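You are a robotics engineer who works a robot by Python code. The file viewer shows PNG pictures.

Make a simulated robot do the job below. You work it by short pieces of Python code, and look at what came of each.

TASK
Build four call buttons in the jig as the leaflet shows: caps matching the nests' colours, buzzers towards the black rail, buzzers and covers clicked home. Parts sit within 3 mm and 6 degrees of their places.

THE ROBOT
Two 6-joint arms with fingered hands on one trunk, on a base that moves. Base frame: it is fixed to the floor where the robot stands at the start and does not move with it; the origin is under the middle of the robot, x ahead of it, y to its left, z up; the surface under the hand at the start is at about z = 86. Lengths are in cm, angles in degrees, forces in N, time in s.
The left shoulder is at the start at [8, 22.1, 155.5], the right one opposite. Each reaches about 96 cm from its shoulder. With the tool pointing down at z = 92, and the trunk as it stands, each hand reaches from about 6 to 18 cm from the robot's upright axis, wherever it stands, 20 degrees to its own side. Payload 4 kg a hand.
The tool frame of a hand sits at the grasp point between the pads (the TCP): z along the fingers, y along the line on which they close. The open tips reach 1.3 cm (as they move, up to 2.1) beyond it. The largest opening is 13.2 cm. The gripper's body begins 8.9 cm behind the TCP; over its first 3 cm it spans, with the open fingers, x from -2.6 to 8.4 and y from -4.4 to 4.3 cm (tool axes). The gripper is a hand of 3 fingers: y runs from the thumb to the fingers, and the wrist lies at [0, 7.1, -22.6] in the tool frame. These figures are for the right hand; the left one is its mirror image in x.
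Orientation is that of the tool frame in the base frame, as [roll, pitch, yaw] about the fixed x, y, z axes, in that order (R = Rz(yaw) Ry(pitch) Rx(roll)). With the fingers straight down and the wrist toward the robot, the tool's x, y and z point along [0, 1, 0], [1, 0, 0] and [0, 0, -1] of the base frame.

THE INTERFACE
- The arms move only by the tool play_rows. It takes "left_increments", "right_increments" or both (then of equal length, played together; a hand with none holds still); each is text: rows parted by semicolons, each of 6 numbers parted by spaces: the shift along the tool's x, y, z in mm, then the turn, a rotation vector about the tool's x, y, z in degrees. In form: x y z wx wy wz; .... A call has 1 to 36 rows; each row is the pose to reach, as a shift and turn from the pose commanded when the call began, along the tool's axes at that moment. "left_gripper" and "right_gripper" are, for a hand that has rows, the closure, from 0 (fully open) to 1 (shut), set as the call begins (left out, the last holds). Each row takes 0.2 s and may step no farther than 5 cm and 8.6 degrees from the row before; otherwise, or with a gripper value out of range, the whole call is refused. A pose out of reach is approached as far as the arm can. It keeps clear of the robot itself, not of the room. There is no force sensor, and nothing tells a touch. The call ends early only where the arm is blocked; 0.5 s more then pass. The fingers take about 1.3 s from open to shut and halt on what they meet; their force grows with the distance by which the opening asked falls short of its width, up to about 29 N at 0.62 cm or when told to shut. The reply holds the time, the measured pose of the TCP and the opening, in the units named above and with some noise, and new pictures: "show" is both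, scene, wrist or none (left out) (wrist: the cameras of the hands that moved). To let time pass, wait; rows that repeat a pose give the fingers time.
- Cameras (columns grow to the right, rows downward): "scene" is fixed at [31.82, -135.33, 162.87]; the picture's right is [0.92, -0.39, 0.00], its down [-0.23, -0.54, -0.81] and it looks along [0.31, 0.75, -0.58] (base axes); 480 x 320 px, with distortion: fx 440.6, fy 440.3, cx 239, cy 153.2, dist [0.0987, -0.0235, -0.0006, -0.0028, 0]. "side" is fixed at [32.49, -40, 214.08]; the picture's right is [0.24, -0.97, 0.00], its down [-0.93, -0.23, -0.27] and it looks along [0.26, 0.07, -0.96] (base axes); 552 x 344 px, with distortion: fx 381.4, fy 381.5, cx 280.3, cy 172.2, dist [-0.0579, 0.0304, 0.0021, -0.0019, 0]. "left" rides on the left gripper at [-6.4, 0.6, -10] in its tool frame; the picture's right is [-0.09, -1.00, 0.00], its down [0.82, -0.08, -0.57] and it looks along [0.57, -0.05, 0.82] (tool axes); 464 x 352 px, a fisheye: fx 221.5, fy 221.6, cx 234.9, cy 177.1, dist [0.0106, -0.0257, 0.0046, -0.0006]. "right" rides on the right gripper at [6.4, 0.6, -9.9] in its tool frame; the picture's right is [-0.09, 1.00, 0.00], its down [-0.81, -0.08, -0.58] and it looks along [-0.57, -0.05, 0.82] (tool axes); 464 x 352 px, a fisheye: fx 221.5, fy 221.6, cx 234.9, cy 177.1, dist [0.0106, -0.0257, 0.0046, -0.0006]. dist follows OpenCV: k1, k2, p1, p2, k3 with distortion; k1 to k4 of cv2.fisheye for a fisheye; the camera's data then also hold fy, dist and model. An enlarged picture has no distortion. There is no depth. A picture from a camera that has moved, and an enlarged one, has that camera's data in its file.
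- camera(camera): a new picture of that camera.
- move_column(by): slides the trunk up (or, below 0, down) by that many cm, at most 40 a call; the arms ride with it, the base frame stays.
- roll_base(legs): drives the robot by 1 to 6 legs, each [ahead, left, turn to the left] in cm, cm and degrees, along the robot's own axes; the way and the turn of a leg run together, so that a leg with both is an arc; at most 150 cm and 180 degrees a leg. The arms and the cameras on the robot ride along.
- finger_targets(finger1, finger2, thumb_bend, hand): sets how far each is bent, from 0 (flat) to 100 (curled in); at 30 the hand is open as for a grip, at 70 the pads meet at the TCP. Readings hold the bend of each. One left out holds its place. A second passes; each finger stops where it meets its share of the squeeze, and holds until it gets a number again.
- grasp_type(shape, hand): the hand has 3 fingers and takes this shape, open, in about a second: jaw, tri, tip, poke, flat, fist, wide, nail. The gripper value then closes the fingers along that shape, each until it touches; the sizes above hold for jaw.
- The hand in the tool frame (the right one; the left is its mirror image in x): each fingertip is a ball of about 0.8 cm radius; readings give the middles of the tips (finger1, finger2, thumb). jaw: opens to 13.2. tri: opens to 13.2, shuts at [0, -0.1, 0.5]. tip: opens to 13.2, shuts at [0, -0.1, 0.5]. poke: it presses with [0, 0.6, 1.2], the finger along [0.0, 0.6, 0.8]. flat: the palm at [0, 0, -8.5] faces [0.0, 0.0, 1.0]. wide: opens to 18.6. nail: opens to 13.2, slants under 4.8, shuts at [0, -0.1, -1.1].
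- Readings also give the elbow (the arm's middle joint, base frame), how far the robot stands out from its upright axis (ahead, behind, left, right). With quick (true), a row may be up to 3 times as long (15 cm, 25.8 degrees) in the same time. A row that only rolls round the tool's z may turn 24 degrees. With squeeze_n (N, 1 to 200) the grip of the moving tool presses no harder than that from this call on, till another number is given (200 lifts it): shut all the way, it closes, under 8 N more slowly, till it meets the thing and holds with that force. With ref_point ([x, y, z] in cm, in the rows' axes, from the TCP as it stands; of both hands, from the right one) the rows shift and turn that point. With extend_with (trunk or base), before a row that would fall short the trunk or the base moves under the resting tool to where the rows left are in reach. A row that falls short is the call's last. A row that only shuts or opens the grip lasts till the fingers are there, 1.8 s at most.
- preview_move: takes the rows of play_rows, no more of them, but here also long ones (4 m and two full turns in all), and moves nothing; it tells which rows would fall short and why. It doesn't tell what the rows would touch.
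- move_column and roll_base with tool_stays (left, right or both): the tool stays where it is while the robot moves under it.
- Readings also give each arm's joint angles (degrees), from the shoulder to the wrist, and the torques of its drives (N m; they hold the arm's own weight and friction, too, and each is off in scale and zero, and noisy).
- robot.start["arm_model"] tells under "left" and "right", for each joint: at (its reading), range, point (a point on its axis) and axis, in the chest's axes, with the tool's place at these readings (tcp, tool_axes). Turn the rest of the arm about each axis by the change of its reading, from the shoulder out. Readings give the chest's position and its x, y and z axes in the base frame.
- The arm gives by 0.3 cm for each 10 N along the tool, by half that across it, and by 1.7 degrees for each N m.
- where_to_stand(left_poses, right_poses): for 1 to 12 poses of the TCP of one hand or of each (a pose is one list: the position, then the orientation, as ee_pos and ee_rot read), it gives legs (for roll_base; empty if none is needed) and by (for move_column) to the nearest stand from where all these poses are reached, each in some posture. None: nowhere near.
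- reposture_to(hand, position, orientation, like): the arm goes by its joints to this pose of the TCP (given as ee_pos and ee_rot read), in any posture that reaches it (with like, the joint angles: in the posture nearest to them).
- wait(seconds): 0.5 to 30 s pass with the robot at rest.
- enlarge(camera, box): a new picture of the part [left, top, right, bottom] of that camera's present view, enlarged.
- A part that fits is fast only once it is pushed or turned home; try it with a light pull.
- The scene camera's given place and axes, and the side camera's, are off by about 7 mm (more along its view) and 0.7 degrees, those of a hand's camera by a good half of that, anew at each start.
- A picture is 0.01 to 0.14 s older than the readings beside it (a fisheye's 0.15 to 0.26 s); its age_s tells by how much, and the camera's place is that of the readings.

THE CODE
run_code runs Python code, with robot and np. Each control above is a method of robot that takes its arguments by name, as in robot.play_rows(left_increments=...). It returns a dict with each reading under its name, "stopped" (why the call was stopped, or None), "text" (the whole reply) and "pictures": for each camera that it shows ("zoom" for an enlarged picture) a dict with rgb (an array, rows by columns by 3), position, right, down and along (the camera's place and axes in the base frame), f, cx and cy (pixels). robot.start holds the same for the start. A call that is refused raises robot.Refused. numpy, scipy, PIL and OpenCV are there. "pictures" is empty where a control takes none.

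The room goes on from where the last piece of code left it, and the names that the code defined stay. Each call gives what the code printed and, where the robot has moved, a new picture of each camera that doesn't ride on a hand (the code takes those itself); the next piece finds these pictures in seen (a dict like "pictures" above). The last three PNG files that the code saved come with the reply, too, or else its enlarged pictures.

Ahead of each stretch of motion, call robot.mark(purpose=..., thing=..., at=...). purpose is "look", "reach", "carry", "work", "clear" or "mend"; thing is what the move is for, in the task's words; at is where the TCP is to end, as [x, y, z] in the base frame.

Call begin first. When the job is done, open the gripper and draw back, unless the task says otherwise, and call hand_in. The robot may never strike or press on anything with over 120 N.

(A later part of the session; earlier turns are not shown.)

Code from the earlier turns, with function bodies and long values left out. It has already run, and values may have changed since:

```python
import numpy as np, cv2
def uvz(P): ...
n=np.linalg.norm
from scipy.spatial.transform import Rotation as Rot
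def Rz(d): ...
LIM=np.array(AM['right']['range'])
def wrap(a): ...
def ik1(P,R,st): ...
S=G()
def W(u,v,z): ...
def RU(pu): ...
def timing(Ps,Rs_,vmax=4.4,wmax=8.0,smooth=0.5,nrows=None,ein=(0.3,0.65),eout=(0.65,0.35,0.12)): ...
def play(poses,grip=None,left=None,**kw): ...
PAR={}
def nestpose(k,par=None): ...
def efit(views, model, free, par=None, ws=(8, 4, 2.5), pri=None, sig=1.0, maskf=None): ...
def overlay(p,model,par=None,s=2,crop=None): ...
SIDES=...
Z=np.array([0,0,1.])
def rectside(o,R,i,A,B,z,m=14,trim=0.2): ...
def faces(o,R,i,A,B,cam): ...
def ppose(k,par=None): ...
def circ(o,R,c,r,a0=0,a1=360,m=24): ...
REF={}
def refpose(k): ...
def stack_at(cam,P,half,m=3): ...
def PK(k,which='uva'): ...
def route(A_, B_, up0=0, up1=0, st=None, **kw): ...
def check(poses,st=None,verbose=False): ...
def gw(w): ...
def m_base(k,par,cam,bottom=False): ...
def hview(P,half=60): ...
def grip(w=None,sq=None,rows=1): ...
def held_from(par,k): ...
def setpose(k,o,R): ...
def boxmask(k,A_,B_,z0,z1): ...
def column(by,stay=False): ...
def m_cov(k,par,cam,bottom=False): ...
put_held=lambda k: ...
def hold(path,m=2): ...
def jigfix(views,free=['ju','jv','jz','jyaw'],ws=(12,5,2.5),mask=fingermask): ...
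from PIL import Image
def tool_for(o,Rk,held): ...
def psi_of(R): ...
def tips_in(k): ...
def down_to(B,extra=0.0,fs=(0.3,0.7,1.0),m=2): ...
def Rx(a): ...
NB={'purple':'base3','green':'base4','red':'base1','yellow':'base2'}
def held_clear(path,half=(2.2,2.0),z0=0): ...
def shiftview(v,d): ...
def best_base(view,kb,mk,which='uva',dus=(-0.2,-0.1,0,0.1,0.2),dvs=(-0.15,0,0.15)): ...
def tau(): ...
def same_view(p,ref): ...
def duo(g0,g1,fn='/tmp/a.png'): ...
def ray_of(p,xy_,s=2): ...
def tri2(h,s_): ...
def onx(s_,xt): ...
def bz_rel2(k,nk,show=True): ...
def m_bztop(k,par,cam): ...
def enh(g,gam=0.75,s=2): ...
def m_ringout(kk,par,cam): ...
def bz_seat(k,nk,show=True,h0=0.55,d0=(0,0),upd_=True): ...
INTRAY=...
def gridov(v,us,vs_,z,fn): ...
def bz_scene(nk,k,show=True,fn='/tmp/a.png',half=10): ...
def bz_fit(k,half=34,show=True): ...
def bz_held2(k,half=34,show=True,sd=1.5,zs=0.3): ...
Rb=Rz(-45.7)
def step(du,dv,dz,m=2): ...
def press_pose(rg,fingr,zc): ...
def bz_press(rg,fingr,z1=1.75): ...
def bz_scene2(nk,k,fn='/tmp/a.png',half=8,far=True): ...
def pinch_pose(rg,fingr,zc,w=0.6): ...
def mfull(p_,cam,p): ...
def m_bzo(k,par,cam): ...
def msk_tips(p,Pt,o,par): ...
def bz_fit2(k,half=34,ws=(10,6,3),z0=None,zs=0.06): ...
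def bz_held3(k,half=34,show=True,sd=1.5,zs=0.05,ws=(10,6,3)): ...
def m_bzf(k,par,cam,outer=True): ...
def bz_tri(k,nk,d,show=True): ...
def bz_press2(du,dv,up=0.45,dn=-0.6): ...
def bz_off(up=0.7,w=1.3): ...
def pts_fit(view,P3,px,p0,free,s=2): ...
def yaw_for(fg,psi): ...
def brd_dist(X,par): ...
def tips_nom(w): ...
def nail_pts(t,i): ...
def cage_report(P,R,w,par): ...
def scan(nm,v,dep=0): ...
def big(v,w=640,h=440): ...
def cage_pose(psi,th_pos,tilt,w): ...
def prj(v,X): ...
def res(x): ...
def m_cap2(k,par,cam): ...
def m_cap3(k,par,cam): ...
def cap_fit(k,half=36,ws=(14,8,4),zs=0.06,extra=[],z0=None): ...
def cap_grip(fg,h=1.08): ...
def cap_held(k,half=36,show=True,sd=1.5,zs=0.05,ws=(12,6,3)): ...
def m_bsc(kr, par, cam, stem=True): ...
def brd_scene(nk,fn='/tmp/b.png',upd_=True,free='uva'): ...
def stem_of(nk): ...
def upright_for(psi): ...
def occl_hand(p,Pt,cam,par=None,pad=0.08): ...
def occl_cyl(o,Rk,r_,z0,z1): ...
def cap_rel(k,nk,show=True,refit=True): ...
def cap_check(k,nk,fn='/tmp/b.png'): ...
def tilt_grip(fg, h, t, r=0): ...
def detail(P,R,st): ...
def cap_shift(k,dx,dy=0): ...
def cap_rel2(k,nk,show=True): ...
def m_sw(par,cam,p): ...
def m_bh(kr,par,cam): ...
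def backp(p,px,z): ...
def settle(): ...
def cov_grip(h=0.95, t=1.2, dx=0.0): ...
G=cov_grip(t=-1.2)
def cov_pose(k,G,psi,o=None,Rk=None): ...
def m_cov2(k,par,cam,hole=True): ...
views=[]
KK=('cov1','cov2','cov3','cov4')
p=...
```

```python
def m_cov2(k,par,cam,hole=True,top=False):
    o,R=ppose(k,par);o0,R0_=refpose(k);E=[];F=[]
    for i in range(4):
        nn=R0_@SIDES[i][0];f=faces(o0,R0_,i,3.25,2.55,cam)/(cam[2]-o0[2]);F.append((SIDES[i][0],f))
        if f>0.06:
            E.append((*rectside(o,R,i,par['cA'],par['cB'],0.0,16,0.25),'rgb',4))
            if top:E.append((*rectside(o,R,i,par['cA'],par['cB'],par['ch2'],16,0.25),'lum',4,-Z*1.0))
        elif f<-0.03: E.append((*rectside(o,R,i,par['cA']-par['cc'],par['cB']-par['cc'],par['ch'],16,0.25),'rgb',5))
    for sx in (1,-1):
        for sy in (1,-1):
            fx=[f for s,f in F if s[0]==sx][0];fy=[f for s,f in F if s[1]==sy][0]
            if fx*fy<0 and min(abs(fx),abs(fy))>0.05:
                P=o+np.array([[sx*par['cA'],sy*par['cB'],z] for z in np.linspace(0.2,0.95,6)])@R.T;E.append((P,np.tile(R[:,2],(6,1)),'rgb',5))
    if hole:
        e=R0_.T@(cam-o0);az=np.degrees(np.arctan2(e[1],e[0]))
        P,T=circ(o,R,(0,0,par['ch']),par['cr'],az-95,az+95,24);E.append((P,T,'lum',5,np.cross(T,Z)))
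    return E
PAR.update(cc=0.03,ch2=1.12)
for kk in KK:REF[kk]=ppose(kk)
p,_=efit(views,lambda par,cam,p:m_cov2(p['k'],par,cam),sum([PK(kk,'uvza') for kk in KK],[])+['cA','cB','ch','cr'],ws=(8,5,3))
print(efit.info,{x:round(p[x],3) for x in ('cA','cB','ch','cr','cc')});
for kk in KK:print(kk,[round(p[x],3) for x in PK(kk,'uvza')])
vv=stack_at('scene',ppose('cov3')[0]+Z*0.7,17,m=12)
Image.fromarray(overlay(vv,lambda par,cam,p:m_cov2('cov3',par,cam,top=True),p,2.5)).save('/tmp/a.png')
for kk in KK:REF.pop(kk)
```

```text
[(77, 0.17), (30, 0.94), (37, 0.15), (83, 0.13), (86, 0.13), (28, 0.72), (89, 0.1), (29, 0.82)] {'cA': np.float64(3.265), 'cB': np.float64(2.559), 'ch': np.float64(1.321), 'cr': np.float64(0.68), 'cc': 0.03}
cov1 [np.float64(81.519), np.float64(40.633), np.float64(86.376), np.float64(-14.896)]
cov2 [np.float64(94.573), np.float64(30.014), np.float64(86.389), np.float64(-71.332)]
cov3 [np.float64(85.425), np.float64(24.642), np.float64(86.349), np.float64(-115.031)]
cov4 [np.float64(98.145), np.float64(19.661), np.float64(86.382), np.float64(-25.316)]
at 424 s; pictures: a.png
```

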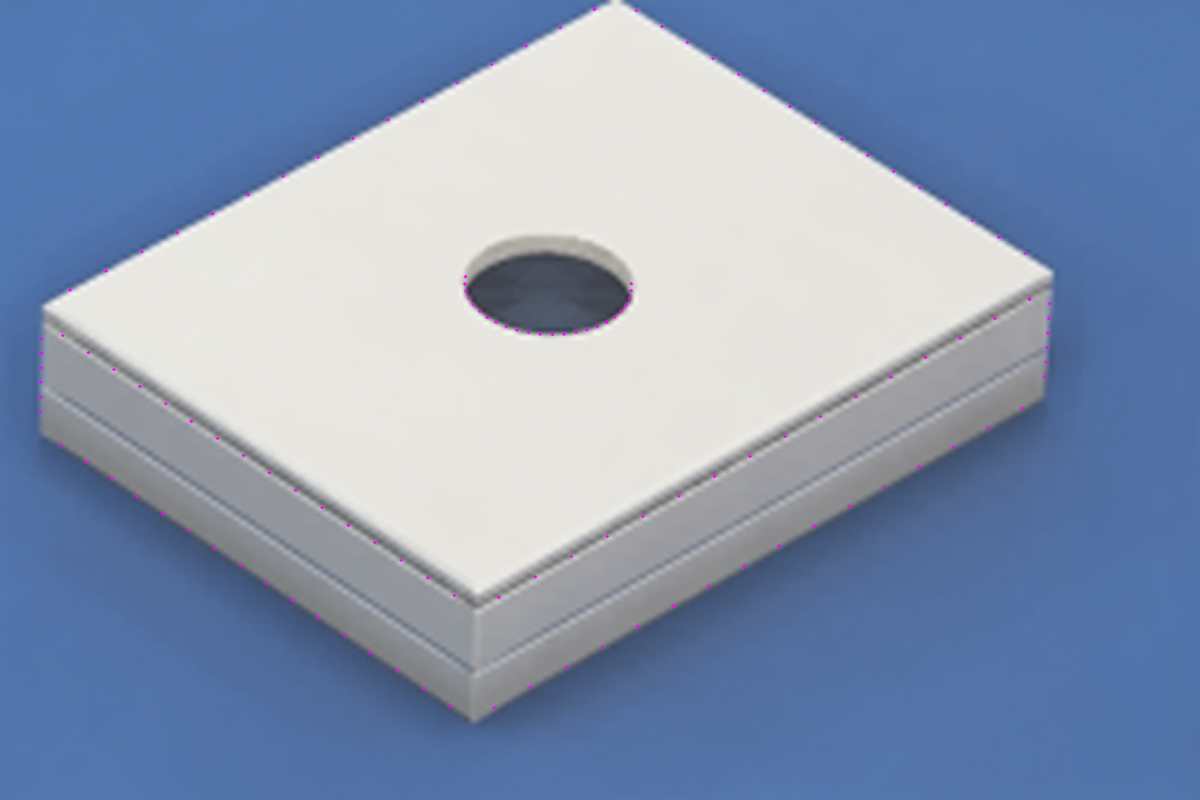

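```python
PAR.update(cA=3.26,cB=2.555,ch=1.31,cr=0.68)
for kk in KK:PAR[kk+'_z']=86.45;PAR[kk+'_a']=p[kk+'_a'];PAR[kk+'_u']=(PAR[kk+'_u']+p[kk+'_u'])/2;PAR[kk+'_v']=(PAR[kk+'_v']+p[kk+'_v'])/2
k='cov3';nk='yellow';G=cov_grip(0.98,1.2);Bk=cov_pose(k,G,155);print(uvz(Bk[0]),psi_of(Bk[1]))
up=158.45-S.r['chest position'][2];st2=(*S.st[:3],158.45);A_=(S.cmd['right'][0]+Z*up,S.cmd['right'][1])
H=(Bk[0]+Z*2.0+W(-0.3,-0.3,0),Bk[1])
path=timing(*route(A_,H,0,0.8,st=st2,zmin=91.0,wtilt=0.3),vmax=4.4,wmax=7.8,ein=(0.3,0.7),eout=(0.7,0.4,0.15))
Q=check(path,st2,verbose=True);check([Bk],st2);print([round(psi_of(R)) for P,R in path])
```

```text
[85.39270158 24.60207873 87.85990569] 154.96870858201345
0 [ 68.5 -17.3  97.1] [-18. -33. 121. -35. -99. -70.] c11.3 w53.5 s8.3 low94.6 tilt4
1 [ 70.3 -15.1  96.7] [ -23.  -29.  118.  -35. -102.  -71.] c9.9 w51.2 s9.0 low94.3 tilt3
2 [ 72.8 -11.8  96.2] [ -29.  -24.  114.  -35. -103.  -72.] c8.4 w47.8 s9.6 low93.8 tilt3
3 [75.2 -8.5 95.9] [ -34.  -19.  110.  -36. -104.  -74.] c7.9 w44.4 s10.1 low93.5 tilt2
4 [77.5 -5.1 95.5] [ -37.  -13.  105.  -36. -103.  -76.] c7.7 w41.1 s10.5 low93.1 tilt2
5 [79.7 -1.7 95.3] [ -39.   -8.  100.  -36. -102.  -78.] c7.4 w37.8 s11.3 low92.8 tilt2
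6 [81.8  1.8 95.1] [ -41.   -2.   94.  -36. -101.  -80.] c6.6 w34.5 s12.5 low92.6 tilt3
7 [83.7  5.4 95. ] [-43.   3.  87. -36. -99. -83.] c5.4 w31.1 s13.7 low92.5 tilt4
8 [85.4  9.2 94.9] [-45.   9.  80. -36. -96. -85.] c4.6 w27.6 s14.3 low92.4 tilt5
9 [86.6 13.1 94.7] [-48.  14.  73. -36. -93. -87.] c4.4 w23.9 s14.9 low92.2 tilt5
10 [87.1 17.1 94.1] [-51.  20.  64. -36. -88. -87.] c4.4 w20.3 s15.3 low91.6 tilt5
11 [86.7 20.8 92.9] [-54.  23.  56. -37. -82. -87.] c4.4 w17.1 s15.4 low90.4 tilt4
12 [85.9 23.  91.5] [-57.  25.  51. -39. -77. -86.] c4.2 w15.6 s15.2 low89.1 tilt2
13 [85.3 24.  90.3] [-58.  26.  47. -40. -74. -84.] c4.2 w15.0 s15.2 low87.9 tilt1
14 [85.1 24.3 89.9] [-58.  26.  46. -41. -72. -83.] c4.1 w14.8 s15.2 low87.5 tilt1
15 rows; leaflet 4.1 wall 14.8 self 8.3 jmargin 11.5 J4min 46 low 87.5 tilt 5 dq 8
1 rows; leaflet 5.1 wall 14.5 self 15.7 jmargin 33.1 J4min 35 low 85.5 tilt 1 dq 0
[87, 91, 97, 102, 108, 112, 117, 122, 127, 133, 139, 147, 151, 154, 155]
at 424 s; pictures: none, as the robot has not moved
```

```python
def cov_fit(k,which='uvza',half=85,ws=(16,10,6,3),zs=0.08,fn='/tmp/a.png'):
    a=hview(ppose(k)[0]+Z*0.8,half);REF[k]=ppose(k);mdl=lambda par,cam,p:m_cov2(k,par,cam);S.dj=np.zeros(3)
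    mk=lambda p,Pt,cam,par:occl_hand(p,Pt,cam,pad=0.15)
    par,_=efit([a],mdl,PK(k,'uva'),ws=(40,25,16),maskf=mk);par,sd_=efit([a],mdl,PK(k,list(which)),par=par,ws=ws,maskf=mk,pri={k+'_z':(PAR[k+'_z'],zs)})
    Image.fromarray(overlay(a,mdl,par,2)).save(fn);REF.pop(k);PAR.update(par);h=held_from(PAR,k)
    print(uvz(ppose(k)[0]).round(3),'a',round(PAR[k+'_a'],2),efit.info,'tips',tips_in(k),'in tool',h[0].round(2),'want',G[0].round(2));return a
robot.mark(purpose='reach',thing='cover',at=[float(x) for x in Bk[0]])
column(up);S.st=(*S.st[:3],S.r['chest position'][2])
play(hold(path,3),grip=gw(6.3),squeeze_n=4)
a=cov_fit(k);print(S.r['right_fingertips'],tau())
```

```text
t 425.2 stop None uvz [ 67.86 -18.02  97.25] err [ 0.24 -0.01  0.01] [-0.3  0.2  0. ] w 1.49 chest 158.43 q [-17.1, -34.2, 0.0, 122.2, -34.7, -99.8, -69.5]
t 429.4 stop None uvz [85.5  24.6  89.89] err [ 0.5  -0.08  0.03] [-0.1  0.3 -0.1] w 6.22 chest 158.34 q [-58.4, 27.6, 0.0, 44.3, -40.9, -72.1, -83.3]
[85.067 24.132 86.522] a -115.04 [(94, 0.32)] tips [[1.02, -3.98, 2.84], [-1.39, -3.97, 2.89], [-0.13, 3.96, 2.82]] in tool [ 0.16 -0.11  3.34] want [ 0.   -0.02  1.41]
[[1.19, 3.92, 0.57], [-1.22, 3.91, 0.52], [0.02, -4.02, 0.44]] [ 0.4 15.7 -0.4  6.4 -0.5 -0.1 -0. ]
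at 429 s; pictures: scene, side, a.png
```

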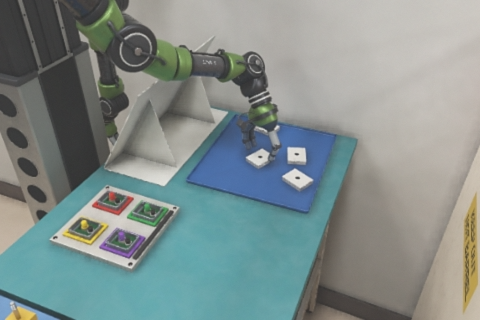

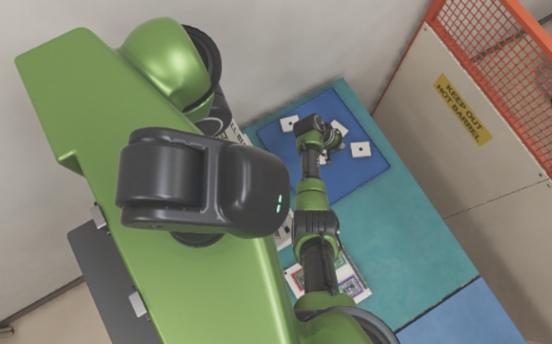

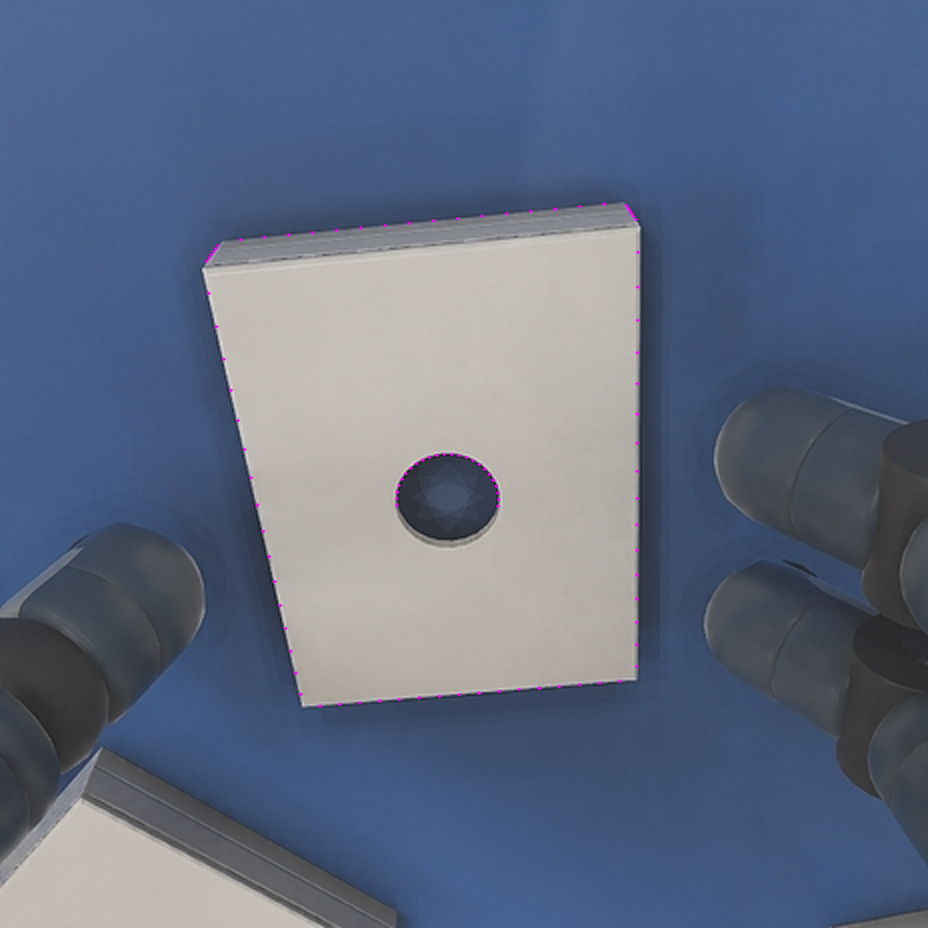

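```python
PAR[k+'_z']=86.45
Bk=cov_pose(k,G,155);print(uvz(Bk[0]),uvz(S.cmd['right'][0]))
down_to((Bk[0]+W(0.05,0.05,0),Bk[1]),extra=0.0,fs=(0.25,0.65,1.0),m=3)
a=cov_fit(k);print(S.r['right_fingertips'],tau())
vs=stack_at('scene',ppose(k)[0]+Z*0.9,26,m=6);Image.fromarray(vs['rgb']).resize((1200,800),Image.LANCZOS).save('/tmp/b.png')
```

```text
[85.07537551 24.12819473 87.85990569] [85.09270158 24.30207873 89.85990569]
t 430.8 stop None uvz [85.42 24.2  87.87] err [ 0.22 -0.19  0.01] [-0.3  0.3 -0.2] w 6.22 chest 158.34 q [-58.2, 29.7, 0.0, 37.0, -42.3, -68.2, -79.7]
[85.101 24.312 86.401] a -115.09 [(93, 0.39)] tips [[1.29, -3.85, 0.97], [-1.12, -3.84, 1.02], [0.14, 4.09, 0.94]] in tool [-0.11  0.05  1.46] want [ 0.   -0.02  1.41]
[[1.19, 3.92, 0.57], [-1.22, 3.91, 0.52], [0.02, -4.02, 0.44]] [ 0.2 15.3 -0.3  5.5 -0.5 -0.2  0. ]
at 431 s; pictures: scene, side, a.png, b.png
```

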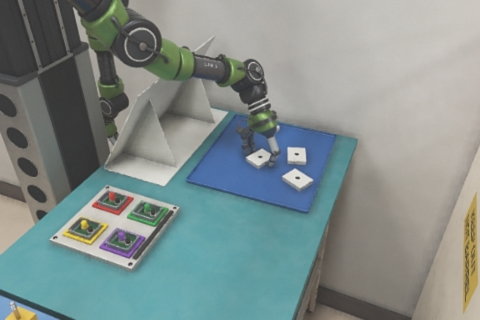

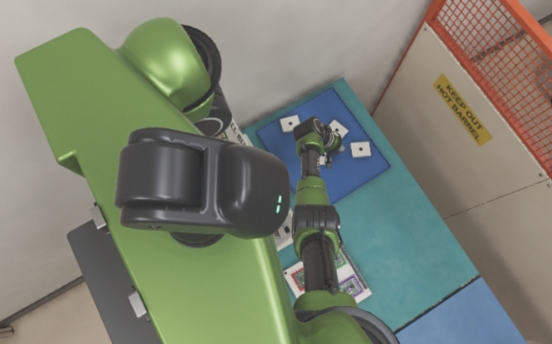

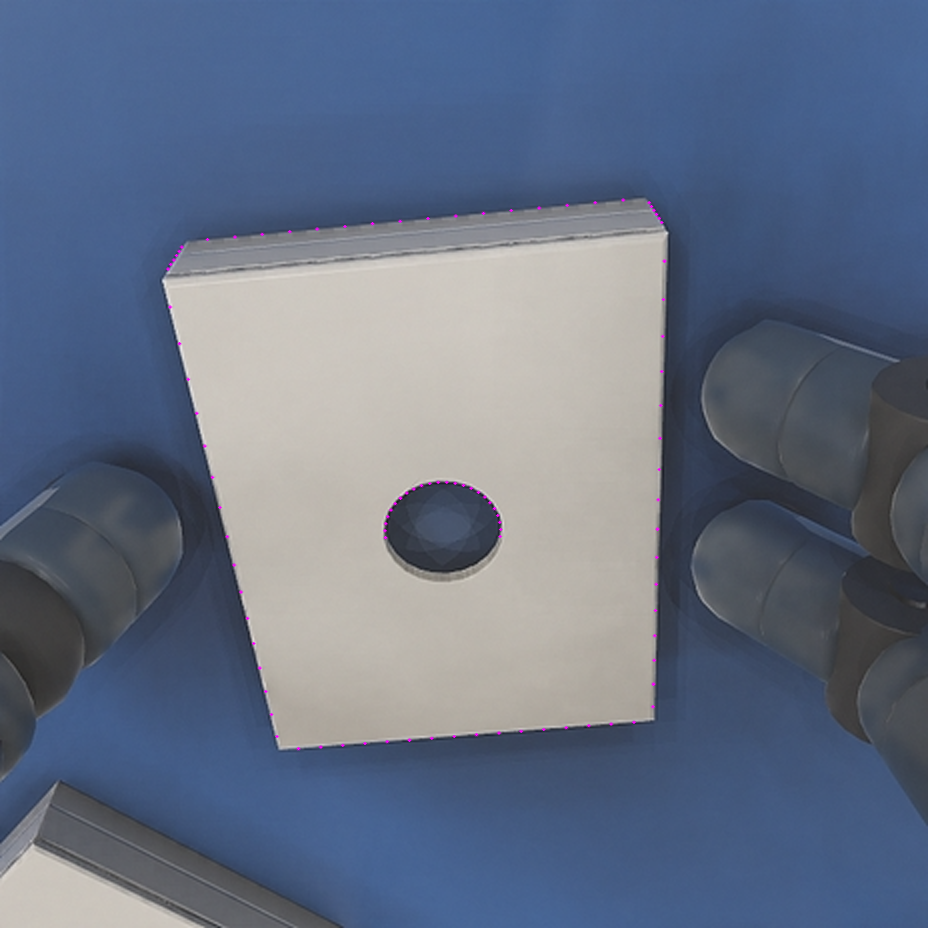

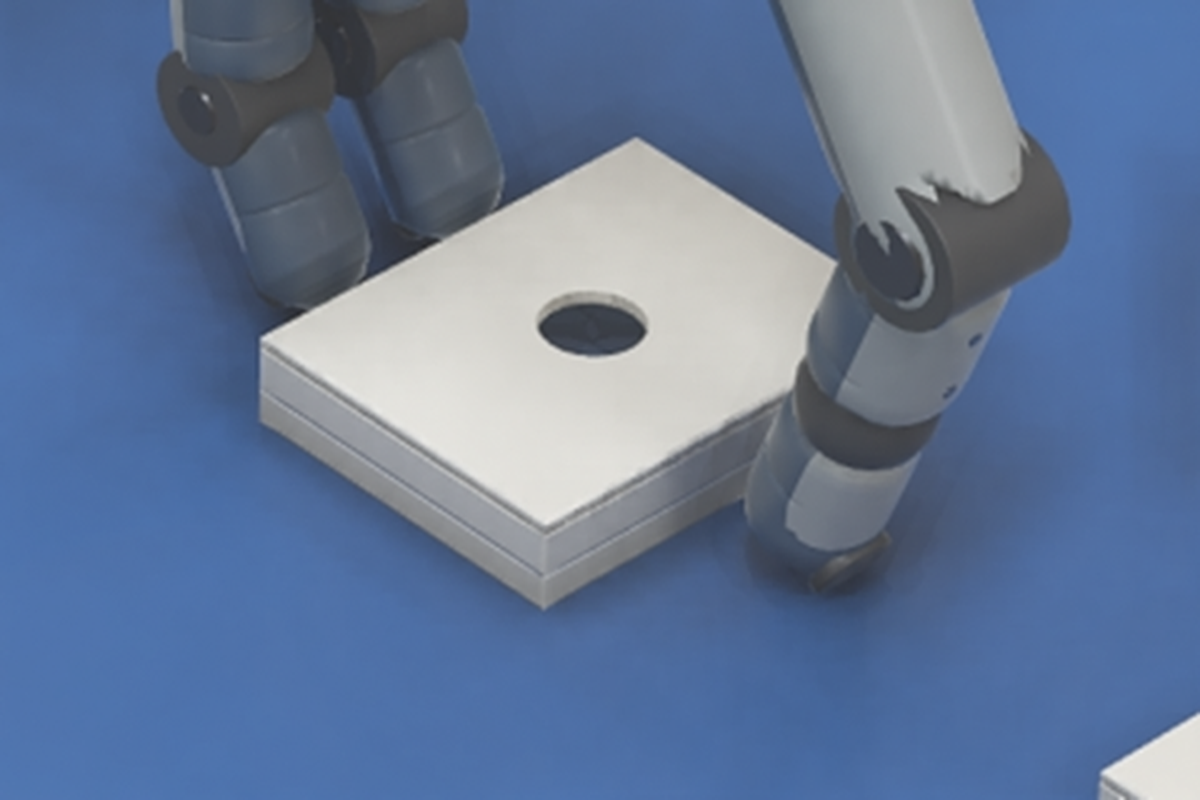

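```python
def cov_held(k,half=85,ws=(10,6,3),sd=1.5,zs=0.1,show=True):
    put_held(k);a=hview(ppose(k)[0]+Z*0.8,half);REF[k]=ppose(k);mdl=lambda par,cam,p:m_cov2(k,par,cam);S.dj=np.zeros(3)
    mk=lambda p,Pt,cam,par:occl_hand(p,Pt,cam,pad=0.15)
    par,sd_=efit([a],mdl,PK(k,['u','v','z','a','rx','ry']),ws=ws,maskf=mk,pri={k+'_rx':(PAR[k+'_rx'],sd),k+'_ry':(PAR[k+'_ry'],sd),k+'_z':(PAR[k+'_z'],zs)})
    if show:Image.fromarray(overlay(a,mdl,par,2)).save('/tmp/a.png')
    REF.pop(k);PAR.update(par);h0=S.held;S.held=h=held_from(par,k)
    print(efit.info,'held',h[0].round(3),'change',(h[0]-h0[0]).round(3),np.degrees(Rot.from_matrix(h[1]@h0[1].T).as_rotvec()).round(2),'tips',tips_in(k),'rx,ry',round(par[k+'_rx'],1),round(par[k+'_ry'],1));return a
S.held=held_from(PAR,k)
grip(w=4.2,sq=4,rows=2);cov_held(k,ws=(16,10,6,3));print(tau())
vs=stack_at('scene',ppose(k)[0]+Z*0.9,26,m=6);Image.fromarray(vs['rgb']).resize((1200,800),Image.LANCZOS).save('/tmp/b.png')
```

```text
t 432.3 stop None uvz [85.41 24.18 87.87] err [ 0.2  -0.2   0.01] [-0.4  0.1 -0.3] w 4.79 chest 158.34 q [-58.2, 29.7, 0.0, 37.0, -42.3, -68.2, -79.7]
tips [[1.21, 3.17, 0.56], [-1.22, 3.16, 0.48], [0.01, -3.28, 0.38]]
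[(83, 0.3)] held [-0.15  -0.037  1.455] change [-0.04  -0.087 -0.006] [ 0.21 -0.07  0.45] tips [[1.38, -3.18, 0.97], [-1.05, -3.18, 1.05], [0.14, 3.27, 1.0]] rx,ry 0.2 0.0
[ 0.  16.  -0.5  5.5 -0.4  0.   0.1]
at 432 s; pictures: scene, side, a.png, b.png
```

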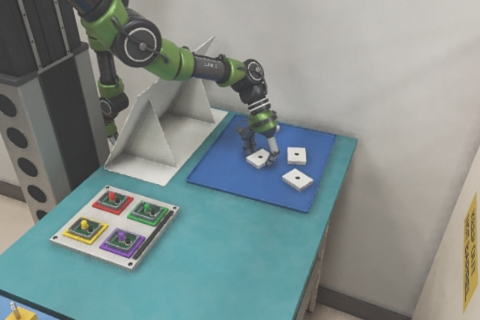

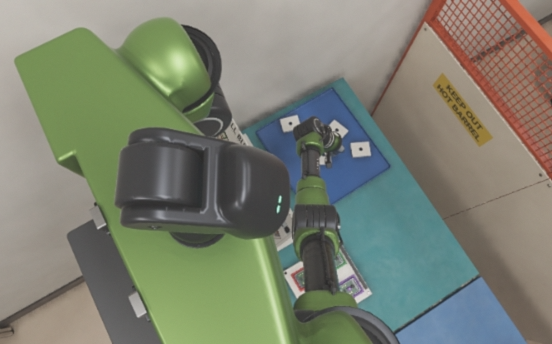

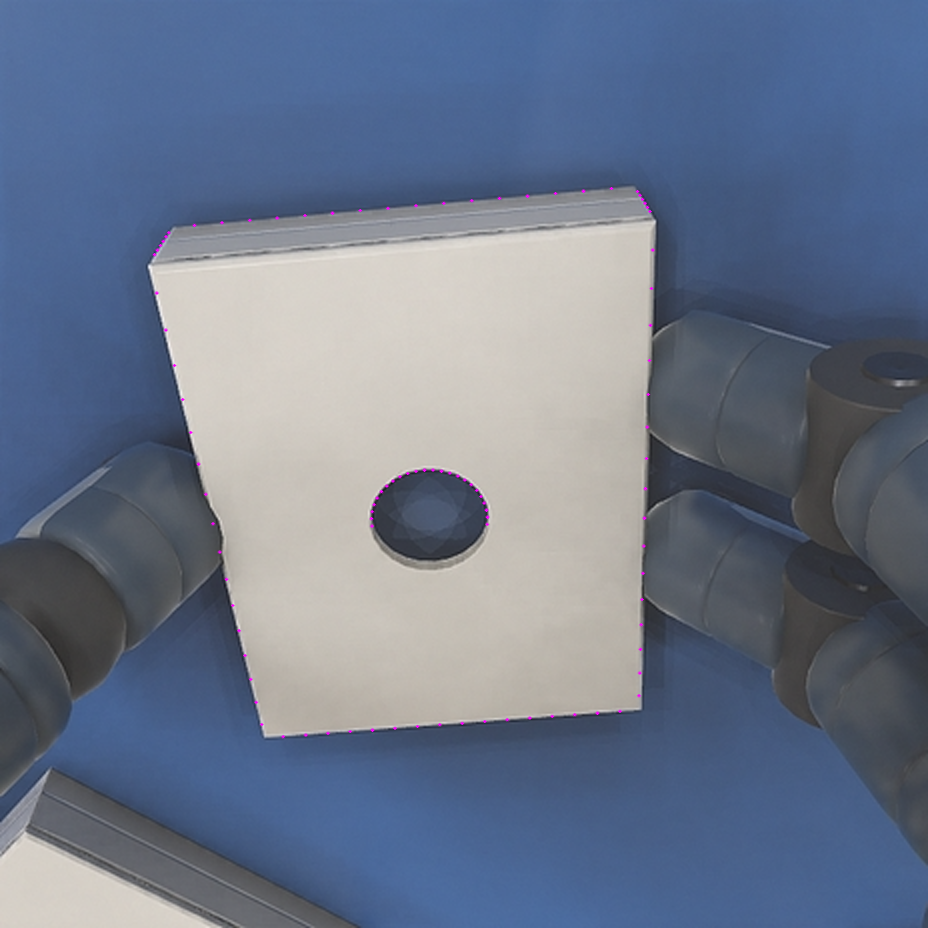

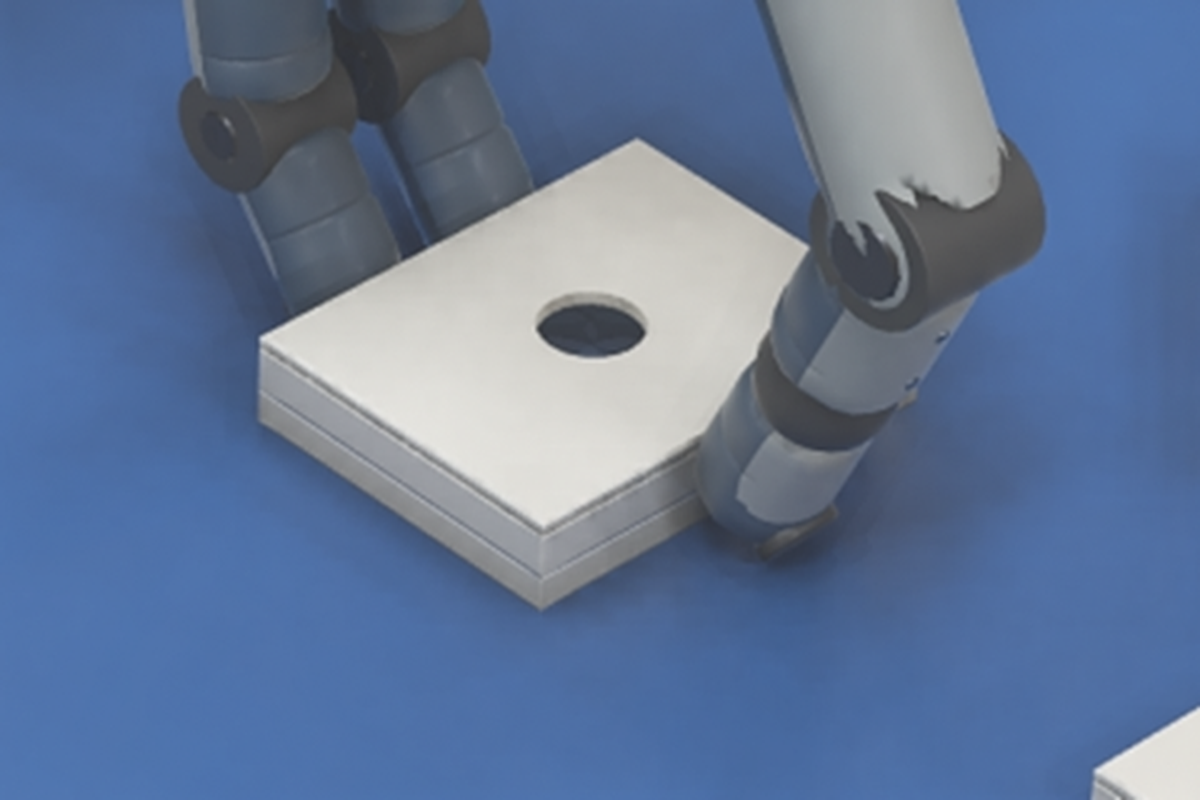

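```python
def m_bs(kb,par,cam):
    o,R=ppose(kb,par);o0,R0_=refpose(kb);E=[]
    for i in range(4):
        nn=R0_@SIDES[i][0];f=faces(o0,R0_,i,3.0,2.3,cam)
        E.append((*rectside(o,R,i,par['bA'],par['bB'],par['bh'],14,0.65),'rgb',4))
        E.append((*rectside(o,R,i,par['ba'],par['bb'],par['bh'],14,0.75),'rgb',4))
    return E
ims=[];CAP={}
for nk_ in NB:
    kb=NB[nk_];vs=stack_at('scene',nestpose(nk_)[0]+Z*1.4,21,m=10);o_,R_=ppose(kb);setpose(kb,np.r_[o_[:2],87.392],Rz(wrap(2*PAR[kb+'_a'])/2-45.7))
    oc=occl_cyl(stem_of(nk_)+Z*1.4,Rb,0.75,0,1.75);ob=occl_cyl(stem_of(nk_)+W(1.46,0,0),Rb,0.7,0,1.8);mk=lambda p,Pt,cam,par:oc(Pt,cam)&ob(Pt,cam)
    pb=best_base(vs,kb,mk);PAR.update(pb)
    setpose(nk_,stem_of(nk_)+Z*1.44,Rb);REF[nk_]=ppose(nk_);pp=dict(PAR,kf=0.76,kr=0.595,kh=1.635)
    p2,_=efit([vs],lambda p_,cam,p:m_cap3(nk_,p_,cam),PK(nk_,'uv'),par=pp,ws=(8,5,3));CAP[nk_]=ppose(nk_,p2)[0];
    c=uvz(nestpose(nk_)[0]);print(nk_,'base-nest',np.round([PAR[kb+'_u']-c[0],PAR[kb+'_v']-c[1],PAR[kb+'_a']],3),'cap-base',(Rb.T@(CAP[nk_]-ppose(kb)[0])).round(3),'stem-base',(Rb.T@(stem_of(nk_)-ppose(kb)[0])).round(3),efit.info)
    ims.append(overlay(vs,lambda p_,cam,p:m_base(kb,p_,cam)+m_cap3(nk_,p_,cam),p2,1.4));REF.pop(nk_)
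Image.fromarray(np.vstack([np.hstack(ims[:2]),np.hstack(ims[2:])])).save('/tmp/a.png')
```

```text
base scene [np.float64(0.16), np.float64(0.117), np.float64(0.23)] [(92, 0.48)]
purple base-nest [0.065 0.062 0.156] cap-base [-0.124  0.106  1.438] stem-base [-0.081  0.086 -0.002] [(82, 0.43)]
base scene [np.float64(0.011), np.float64(0.086), np.float64(-0.077)] [(96, 0.46)]
green base-nest [ 0.064  0.005 -0.144] cap-base [ 0.031 -0.027  1.438] stem-base [ 0.082 -0.054 -0.002] [(85, 0.41)]
base scene [np.float64(-0.076), np.float64(0.042), np.float64(-0.093)] [(95, 0.37)]
red base-nest [-0.041  0.063  0.068] cap-base [1.000e-03 1.210e-01 1.438e+00] stem-base [-0.032  0.098 -0.002] [(68, 0.27)]
base scene [np.float64(0.056), np.float64(0.006), np.float64(0.263)] [(91, 0.47)]
yellow base-nest [ 0.015 -0.05   0.146] cap-base [ 0.116 -0.005  1.438] stem-base [ 0.065 -0.008 -0.002] [(76, 0.4)]
at 432 s; pictures: a.png
```

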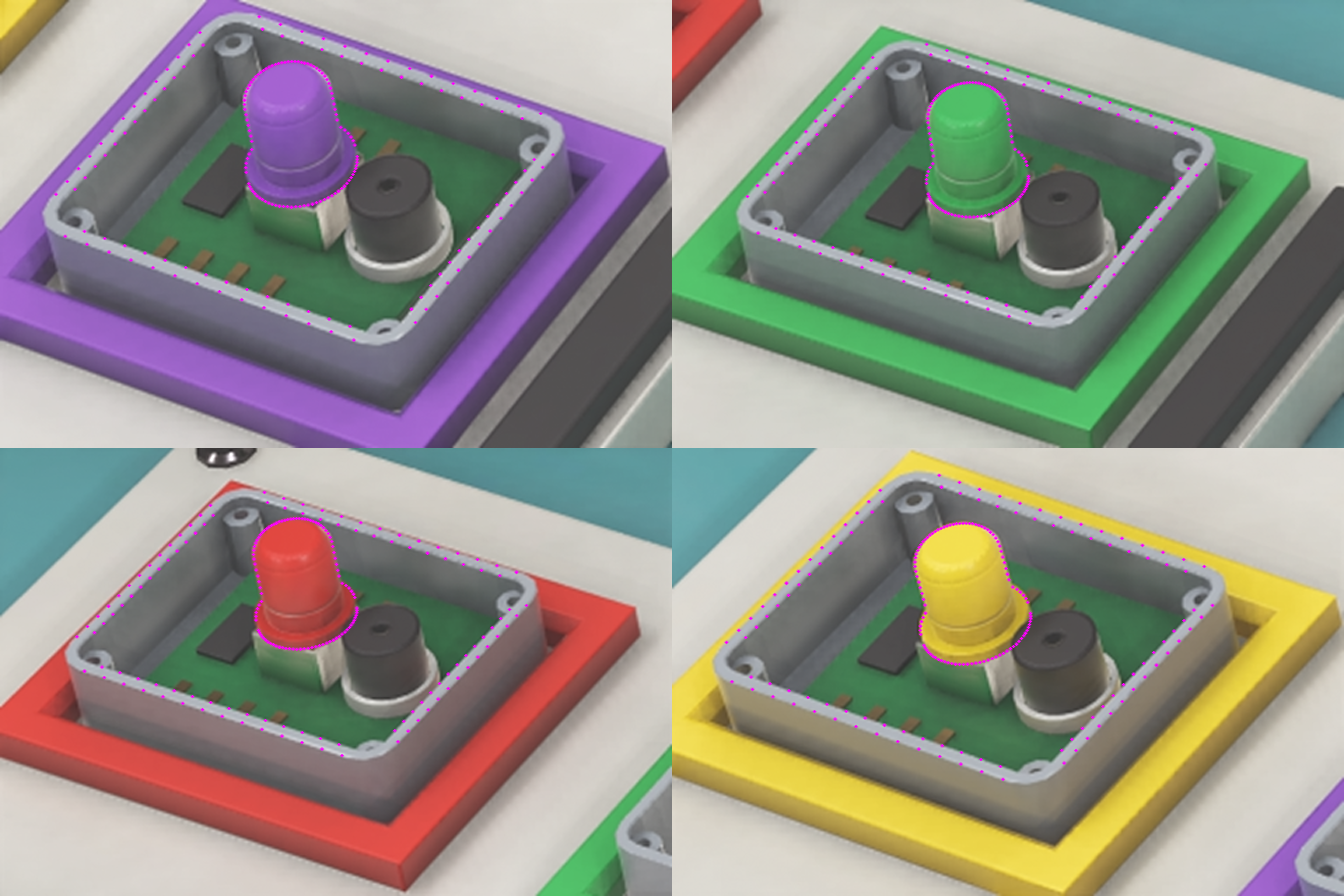

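```python
def cov_target(nk,h,psi,f=0.4):
    kb=NB[nk];o,R_=ppose(kb);o=o+(CAP[nk]-o)*f;o[2]=87.392+h
    c=[tool_for(o,R_@Rz(a),S.held) for a in (0,180)];return min(c,key=lambda B:abs(wrap(psi_of(B[1])-psi)))
B=cov_target(nk,2.5,90);B=(B[0]+W(-0.03,-0.05,0),B[1])
path=timing(*route(S.cmd['right'],B,1.8,2.2,zmin=91.0,wtilt=0.8),vmax=3.6,wmax=7.0,ein=(0.15,0.35,0.7),eout=(0.7,0.45,0.3,0.2,0.1))
Q=check(path,verbose=True);print(held_clear(path,(3.26,2.56)))
print([ (Rb.T@(P+R@S.held[0]-ppose(NB[nk])[0])).round(2).tolist() for P,R in path[-7:]])
```

```text
0 [85.2 24.1 88.4] [-58.  28.  40. -42. -69. -81.] c4.3 w15.1 s15.4 low86.0 tilt1
1 [85.6 23.6 89.5] [-57.  27.  45. -41. -72. -83.] c4.3 w15.3 s15.3 low87.1 tilt1
2 [86.8 22.2 91. ] [-56.  25.  50. -40. -76. -84.] c4.3 w16.3 s15.4 low88.6 tilt1
3 [88.2 19.3 92.5] [-52.  23.  57. -39. -82. -85.] c4.4 w18.4 s15.5 low90.1 tilt2
4 [88.6 16.  93.5] [-50.  19.  64. -39. -87. -85.] c4.5 w21.2 s15.4 low91.1 tilt2
5 [88.1 12.5 94. ] [-47.  15.  71. -38. -91. -84.] c4.4 w24.2 s15.0 low91.6 tilt2
6 [86.9  9.2 94.3] [-45.  10.  78. -38. -94. -83.] c4.5 w27.2 s14.4 low91.8 tilt2
7 [85.3  6.1 94.3] [-44.   5.  84. -38. -97. -81.] c4.9 w30.1 s13.9 low91.9 tilt1
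8 [83.4  3.1 94.3] [-42.   0.  89. -38. -99. -80.] c6.1 w32.9 s13.2 low91.9 tilt1
9 [81.3  0.3 94.3] [ -41.   -4.   94.  -38. -100.  -78.] c6.4 w35.5 s12.0 low91.9 tilt1
10 [79.  -2.4 94.3] [ -40.   -9.   99.  -38. -101.  -76.] c6.7 w38.1 s11.1 low91.9 tilt0
11 [76.6 -5.  94.3] [ -39.  -14.  103.  -37. -102.  -73.] c6.3 w40.5 s10.7 low91.9 tilt0
12 [74.  -7.4 94.3] [ -38.  -19.  107.  -37. -103.  -71.] c5.3 w42.8 s10.8 low91.9 tilt0
13 [71.3 -9.7 94.2] [ -38.  -24.  110.  -36. -103.  -68.] c4.6 w45.0 s11.3 low91.8 tilt0
14 [ 68.5 -11.8  94.2] [ -37.  -28.  113.  -35. -103.  -65.] c4.5 w47.1 s11.5 low91.8 tilt0
15 [ 65.6 -13.8  94. ] [ -37.  -33.  116.  -34. -102.  -61.] c5.2 w49.0 s11.6 low91.6 tilt1
16 [ 62.6 -15.6  93.8] [ -38.  -38.  117.  -32. -102.  -56.] c6.5 w50.9 s11.9 low91.4 tilt1
17 [ 60.5 -16.9  93.6] [ -38.  -42.  118.  -31. -100.  -53.] c7.8 w52.3 s12.2 low91.2 tilt1
18 [ 59.3 -17.7  93.1] [-39. -43. 118. -30. -99. -51.] c8.7 w53.1 s12.5 low90.7 tilt1
19 [ 58.7 -18.1  92.3] [-39. -44. 117. -30. -98. -49.] c9.0 w53.5 s12.6 low89.9 tilt1
20 [ 58.5 -18.2  91.7] [-39. -44. 115. -29. -97. -48.] c9.1 w53.6 s12.6 low89.3 tilt1
21 [ 58.4 -18.3  91.3] [-39. -44. 115. -29. -97. -48.] c9.2 w53.7 s12.6 low88.9 tilt1
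22 rows; leaflet 4.3 wall 15.1 self 10.7 jmargin 11.9 J4min 40 low 86.0 tilt 2 dq 7
[-1.2 -0.   1.5  2.9  3.9  4.5  4.7  4.8  4.8  6.3  4.6  4.5  3.9  2.3
  3.8  3.7  1.9  1.7  1.2  0.4 -0.3 -0.6]
[[7.21, 4.49, 5.18], [4.23, 2.6, 5.0], [2.15, 1.3, 4.78], [0.89, 0.5, 4.29], [0.31, 0.14, 3.5], [0.1, 0.0, 2.84], [0.02, -0.05, 2.5]]
at 432 s; pictures: none, as the robot has not moved
```

```python
def cov_rel(k,nk,sd=1.0,refit_base=True):
    kb=NB[nk];put_held(k);S.dj=np.zeros(3);bm=boxmask(k,3.36,2.66,-0.05,1.4)
    mk=lambda p,Pt,cam,par:bm(p,Pt,cam,par)&occl_hand(p,Pt,cam,pad=0.15)
    aw=hview(ppose(kb)[0]+Z*1.2,125);pj=jigfix([aw],['ju','jv','jz'],mask=mk);dj=W(*[pj['j'+x]-PAR['j'+x] for x in 'uvz'])
    az=hview(ppose(k)[0]+Z*0.8,85);vs=stack_at('scene',ppose(kb)[0]+Z*2.0,24,m=8);vs2=shiftview(vs,-dj)
    REF[k]=ppose(k);mdl=lambda par,cam,p:m_cov2(k,par,cam);mh=lambda p,Pt,cam,par:occl_hand(p,Pt,cam,pad=0.15)
    f=PK(k,['u','v','z','a','rx','ry']);pri={k+'_rx':(PAR[k+'_rx'],sd),k+'_ry':(PAR[k+'_ry'],sd)}
    ph,_=efit([az],mdl,f,ws=(14,8,4,3),maskf=mh,pri=dict(pri,**{k+'_z':(PAR[k+'_z'],0.1)}));ob,Rbs=ppose(kb);ob=ob+dj
    print('hand only',(Rbs.T@(ppose(k,ph)[0]-ob)).round(3),efit.info)
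    par,_=efit([az,vs2],mdl,f,par=ph,ws=(10,6,4,3),maskf=mh,pri=pri);o,Rk=ppose(k,par);h0=S.held;S.held=held_from(par,k)
    Rr=Rbs.T@Rk;Rr=Rr if Rr[0,0]>0 else Rr@Rz(180);rv=np.degrees(Rot.from_matrix(Rr).as_rotvec());d=Rbs.T@(o-ob)
    print(efit.info,'COVER-BASE',d.round(3),'rot',rv.round(2),'cap-base',(Rbs.T@(CAP[nk]+dj-ob))[:2].round(3),'tau',tau())
    print('held',S.held[0].round(3),'change',(S.held[0]-h0[0]).round(3),np.degrees(Rot.from_matrix(S.held[1]@h0[1].T).as_rotvec()).round(2),'tips',[(S.held[1].T@(np.array(t)-S.held[0])).round(2).tolist() for t in S.r['right_fingertips']])
    p3=dict(par)
    for x,dd in zip('uvz',Rb.T@dj):p3[kb+'_'+x]+=dd
    Image.fromarray(overlay(az,mdl,par,2)).save('/tmp/a.png');Image.fromarray(overlay(vs2,lambda p_,cam,p:mdl(p_,cam,p)+m_base(kb,p_,cam),p3,2.5)).save('/tmp/b.png');REF.pop(k);return d,rv
robot.mark(purpose='carry',thing='cover',at=[float(x) for x in B[0]-Z*1.4])
play(hold(path,3));INTRAY.remove(k)
d,rv=cov_rel(k,nk)
```

```text
t 438.2 stop None uvz [ 58.63 -18.19  91.42] err [ 0.24 -0.09  0.07] [ 0.2 -0.   0.2] w 4.8 chest 158.3 q [-39.9, -43.1, 0.0, 115.0, -29.0, -97.8, -48.1]
jig shift {'ju': -0.06, 'jv': 0.006, 'jz': -0.009} [(91, 0.26)]
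hand only [ 0.082 -0.074  2.491] [(80, 0.11)]
[(76, 0.21), (16, 0.44)] COVER-BASE [ 0.104 -0.077  2.451] rot [-0.42 -0.4   0.18] cap-base [ 0.116 -0.005] tau [-0.  -5.  -0.3  6.  -0.4 -0.4  0.1]
held [-0.179 -0.06   1.512] change [-0.028 -0.023  0.058] [ 0.51 -0.44  0.07] tips [[1.4, -3.19, 1.07], [-1.03, -3.19, 1.13], [0.16, 3.26, 1.03]]
at 438 s; pictures: scene, side, a.png, b.png
```

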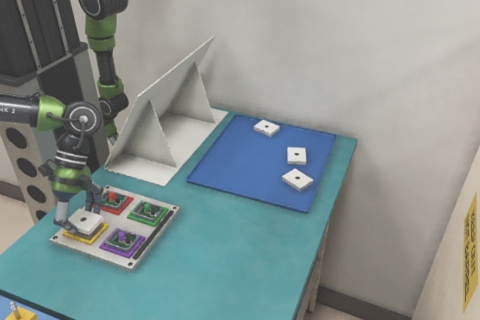

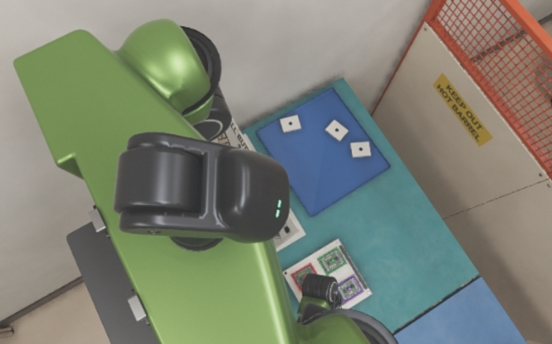

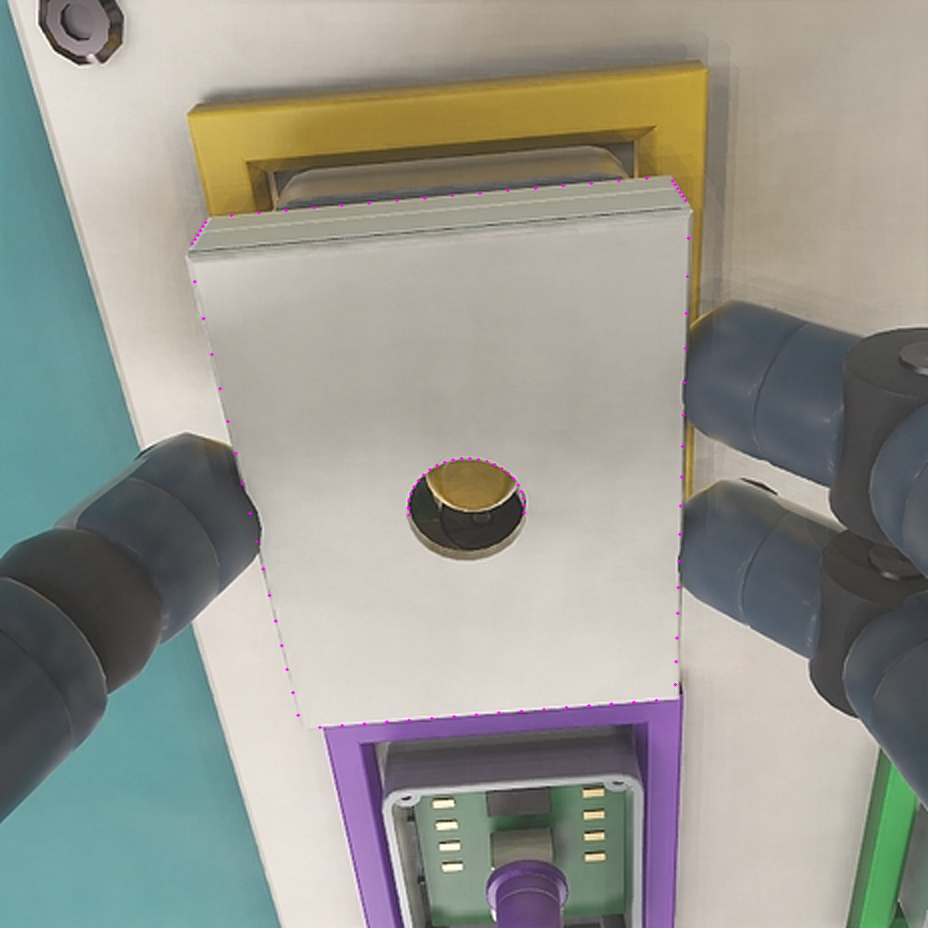

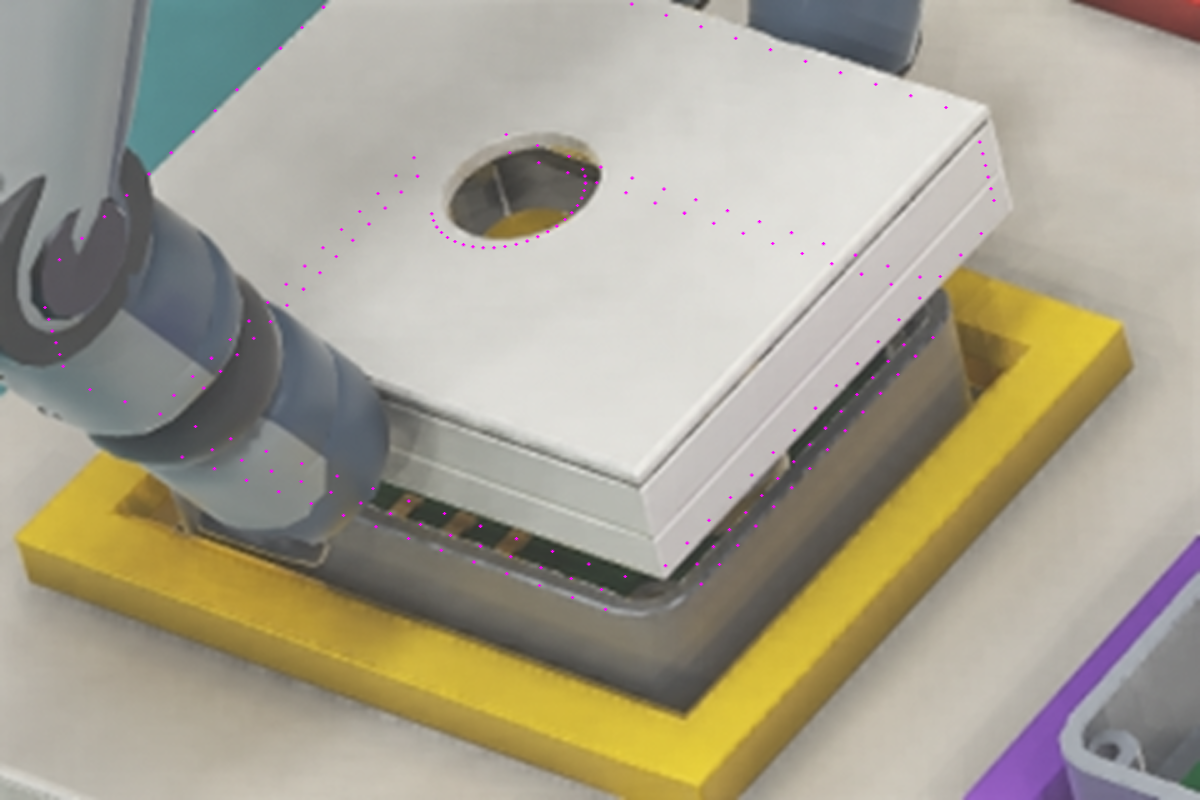

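```python
def cov_rel(k,nk,sd=1.0):
    kb=NB[nk];put_held(k);S.dj=np.zeros(3);bm=boxmask(k,3.36,2.66,-0.05,1.4)
    mk=lambda p,Pt,cam,par:bm(p,Pt,cam,par)&occl_hand(p,Pt,cam,pad=0.15)
    aw=hview(ppose(kb)[0]+Z*1.2,125);pj=jigfix([aw],['ju','jv','jz'],mask=mk);dj=W(*[pj['j'+x]-PAR['j'+x] for x in 'uvz'])
    az=hview(ppose(k)[0]+Z*0.8,85);vs=stack_at('scene',ppose(kb)[0]+Z*2.4,25,m=8);vs2=shiftview(vs,-dj)
    REF[k]=ppose(k);mdl=lambda par,cam,p:m_cov2(k,par,cam);mh=lambda p,Pt,cam,par:occl_hand(p,Pt,cam,pad=0.15)
    f=PK(k,['u','v','z','a','rx','ry']);pri={k+'_rx':(PAR[k+'_rx'],sd),k+'_ry':(PAR[k+'_ry'],sd)}
    ph,_=efit([az],mdl,f,ws=(14,8,4,3),maskf=mh,pri=dict(pri,**{k+'_z':(PAR[k+'_z'],0.1)}));ob,Rbs=ppose(kb);ob=ob+dj
    dh=Rbs.T@(ppose(k,ph)[0]-ob);print('hand only',dh.round(3),efit.info);h0=S.held;S.held=held_from(ph,k);best=None
    for du in (-0.15,0,0.15):
        for dv in (-0.15,0,0.15):
            p0=dict(ph);p0[k+'_u']+=du;p0[k+'_v']+=dv
            try: ps,_=efit([vs2],mdl,PK(k,'uv'),par=p0,ws=(6,4,3),maskf=mh)
            except Exception: continue
            sc=efit.info[0][0]-15*efit.info[0][1]
            if best is None or sc>best[0]:best=(sc,ps,efit.info)
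    ps=best[1];ds=Rbs.T@(ppose(k,ps)[0]-ob);print('scene (z kept)',ds.round(3),best[2])
    if n(ds-dh)<0.13:
        par,_=efit([az,vs2],mdl,f,par={x:(ph[x]+ps[x])/2 for x in ph},ws=(8,5,3),maskf=mh,pri=pri);S.held=held_from(par,k)
    else: par=ps;print('views differ: scene taken')
    o,Rk=ppose(k,par);Rr=Rbs.T@Rk;Rr=Rr if Rr[0,0]>0 else Rr@Rz(180);rv=np.degrees(Rot.from_matrix(Rr).as_rotvec());d=Rbs.T@(o-ob)
    print(efit.info,'COVER-BASE',d.round(3),'rot',rv.round(2),'cap-base',(Rbs.T@(CAP[nk]+dj-ob))[:2].round(3),'tau',tau())
    print('held',S.held[0].round(3),'change',(S.held[0]-h0[0]).round(3),np.degrees(Rot.from_matrix(S.held[1]@h0[1].T).as_rotvec()).round(2),'tips',[(S.held[1].T@(np.array(t)-S.held[0])).round(2).tolist() for t in S.r['right_fingertips']])
    p3=dict(par)
    for x,dd in zip('uvz',Rb.T@dj):p3[kb+'_'+x]+=dd
    Image.fromarray(overlay(az,mdl,par,2)).save('/tmp/a.png');Image.fromarray(overlay(vs2,lambda p_,cam,p:mdl(p_,cam,p)+m_base(kb,p_,cam),p3,2.5)).save('/tmp/b.png');REF.pop(k);return d,rv
d,rv=cov_rel(k,nk)
```

```text
jig shift {'ju': -0.06, 'jv': 0.004, 'jz': -0.009} [(92, 0.27)]
hand only [ 0.086 -0.076  2.483] [(81, 0.19)]
scene (z kept) [0.182 0.048 2.483] [(58, 0.64)]
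views differ: scene taken
[(56, 0.57)] COVER-BASE [0.182 0.048 2.483] rot [-0.36 -0.1   0.18] cap-base [ 0.116 -0.005] tau [-0.  -5.  -0.3  6.  -0.4 -0.4  0.1]
held [-0.161 -0.059  1.48 ] change [ 0.018  0.001 -0.032] [-0.07  0.3   0.  ] tips [[1.39, -3.19, 1.02], [-1.04, -3.19, 1.1], [0.14, 3.25, 1.0]]
at 438 s; pictures: a.png, b.png
```

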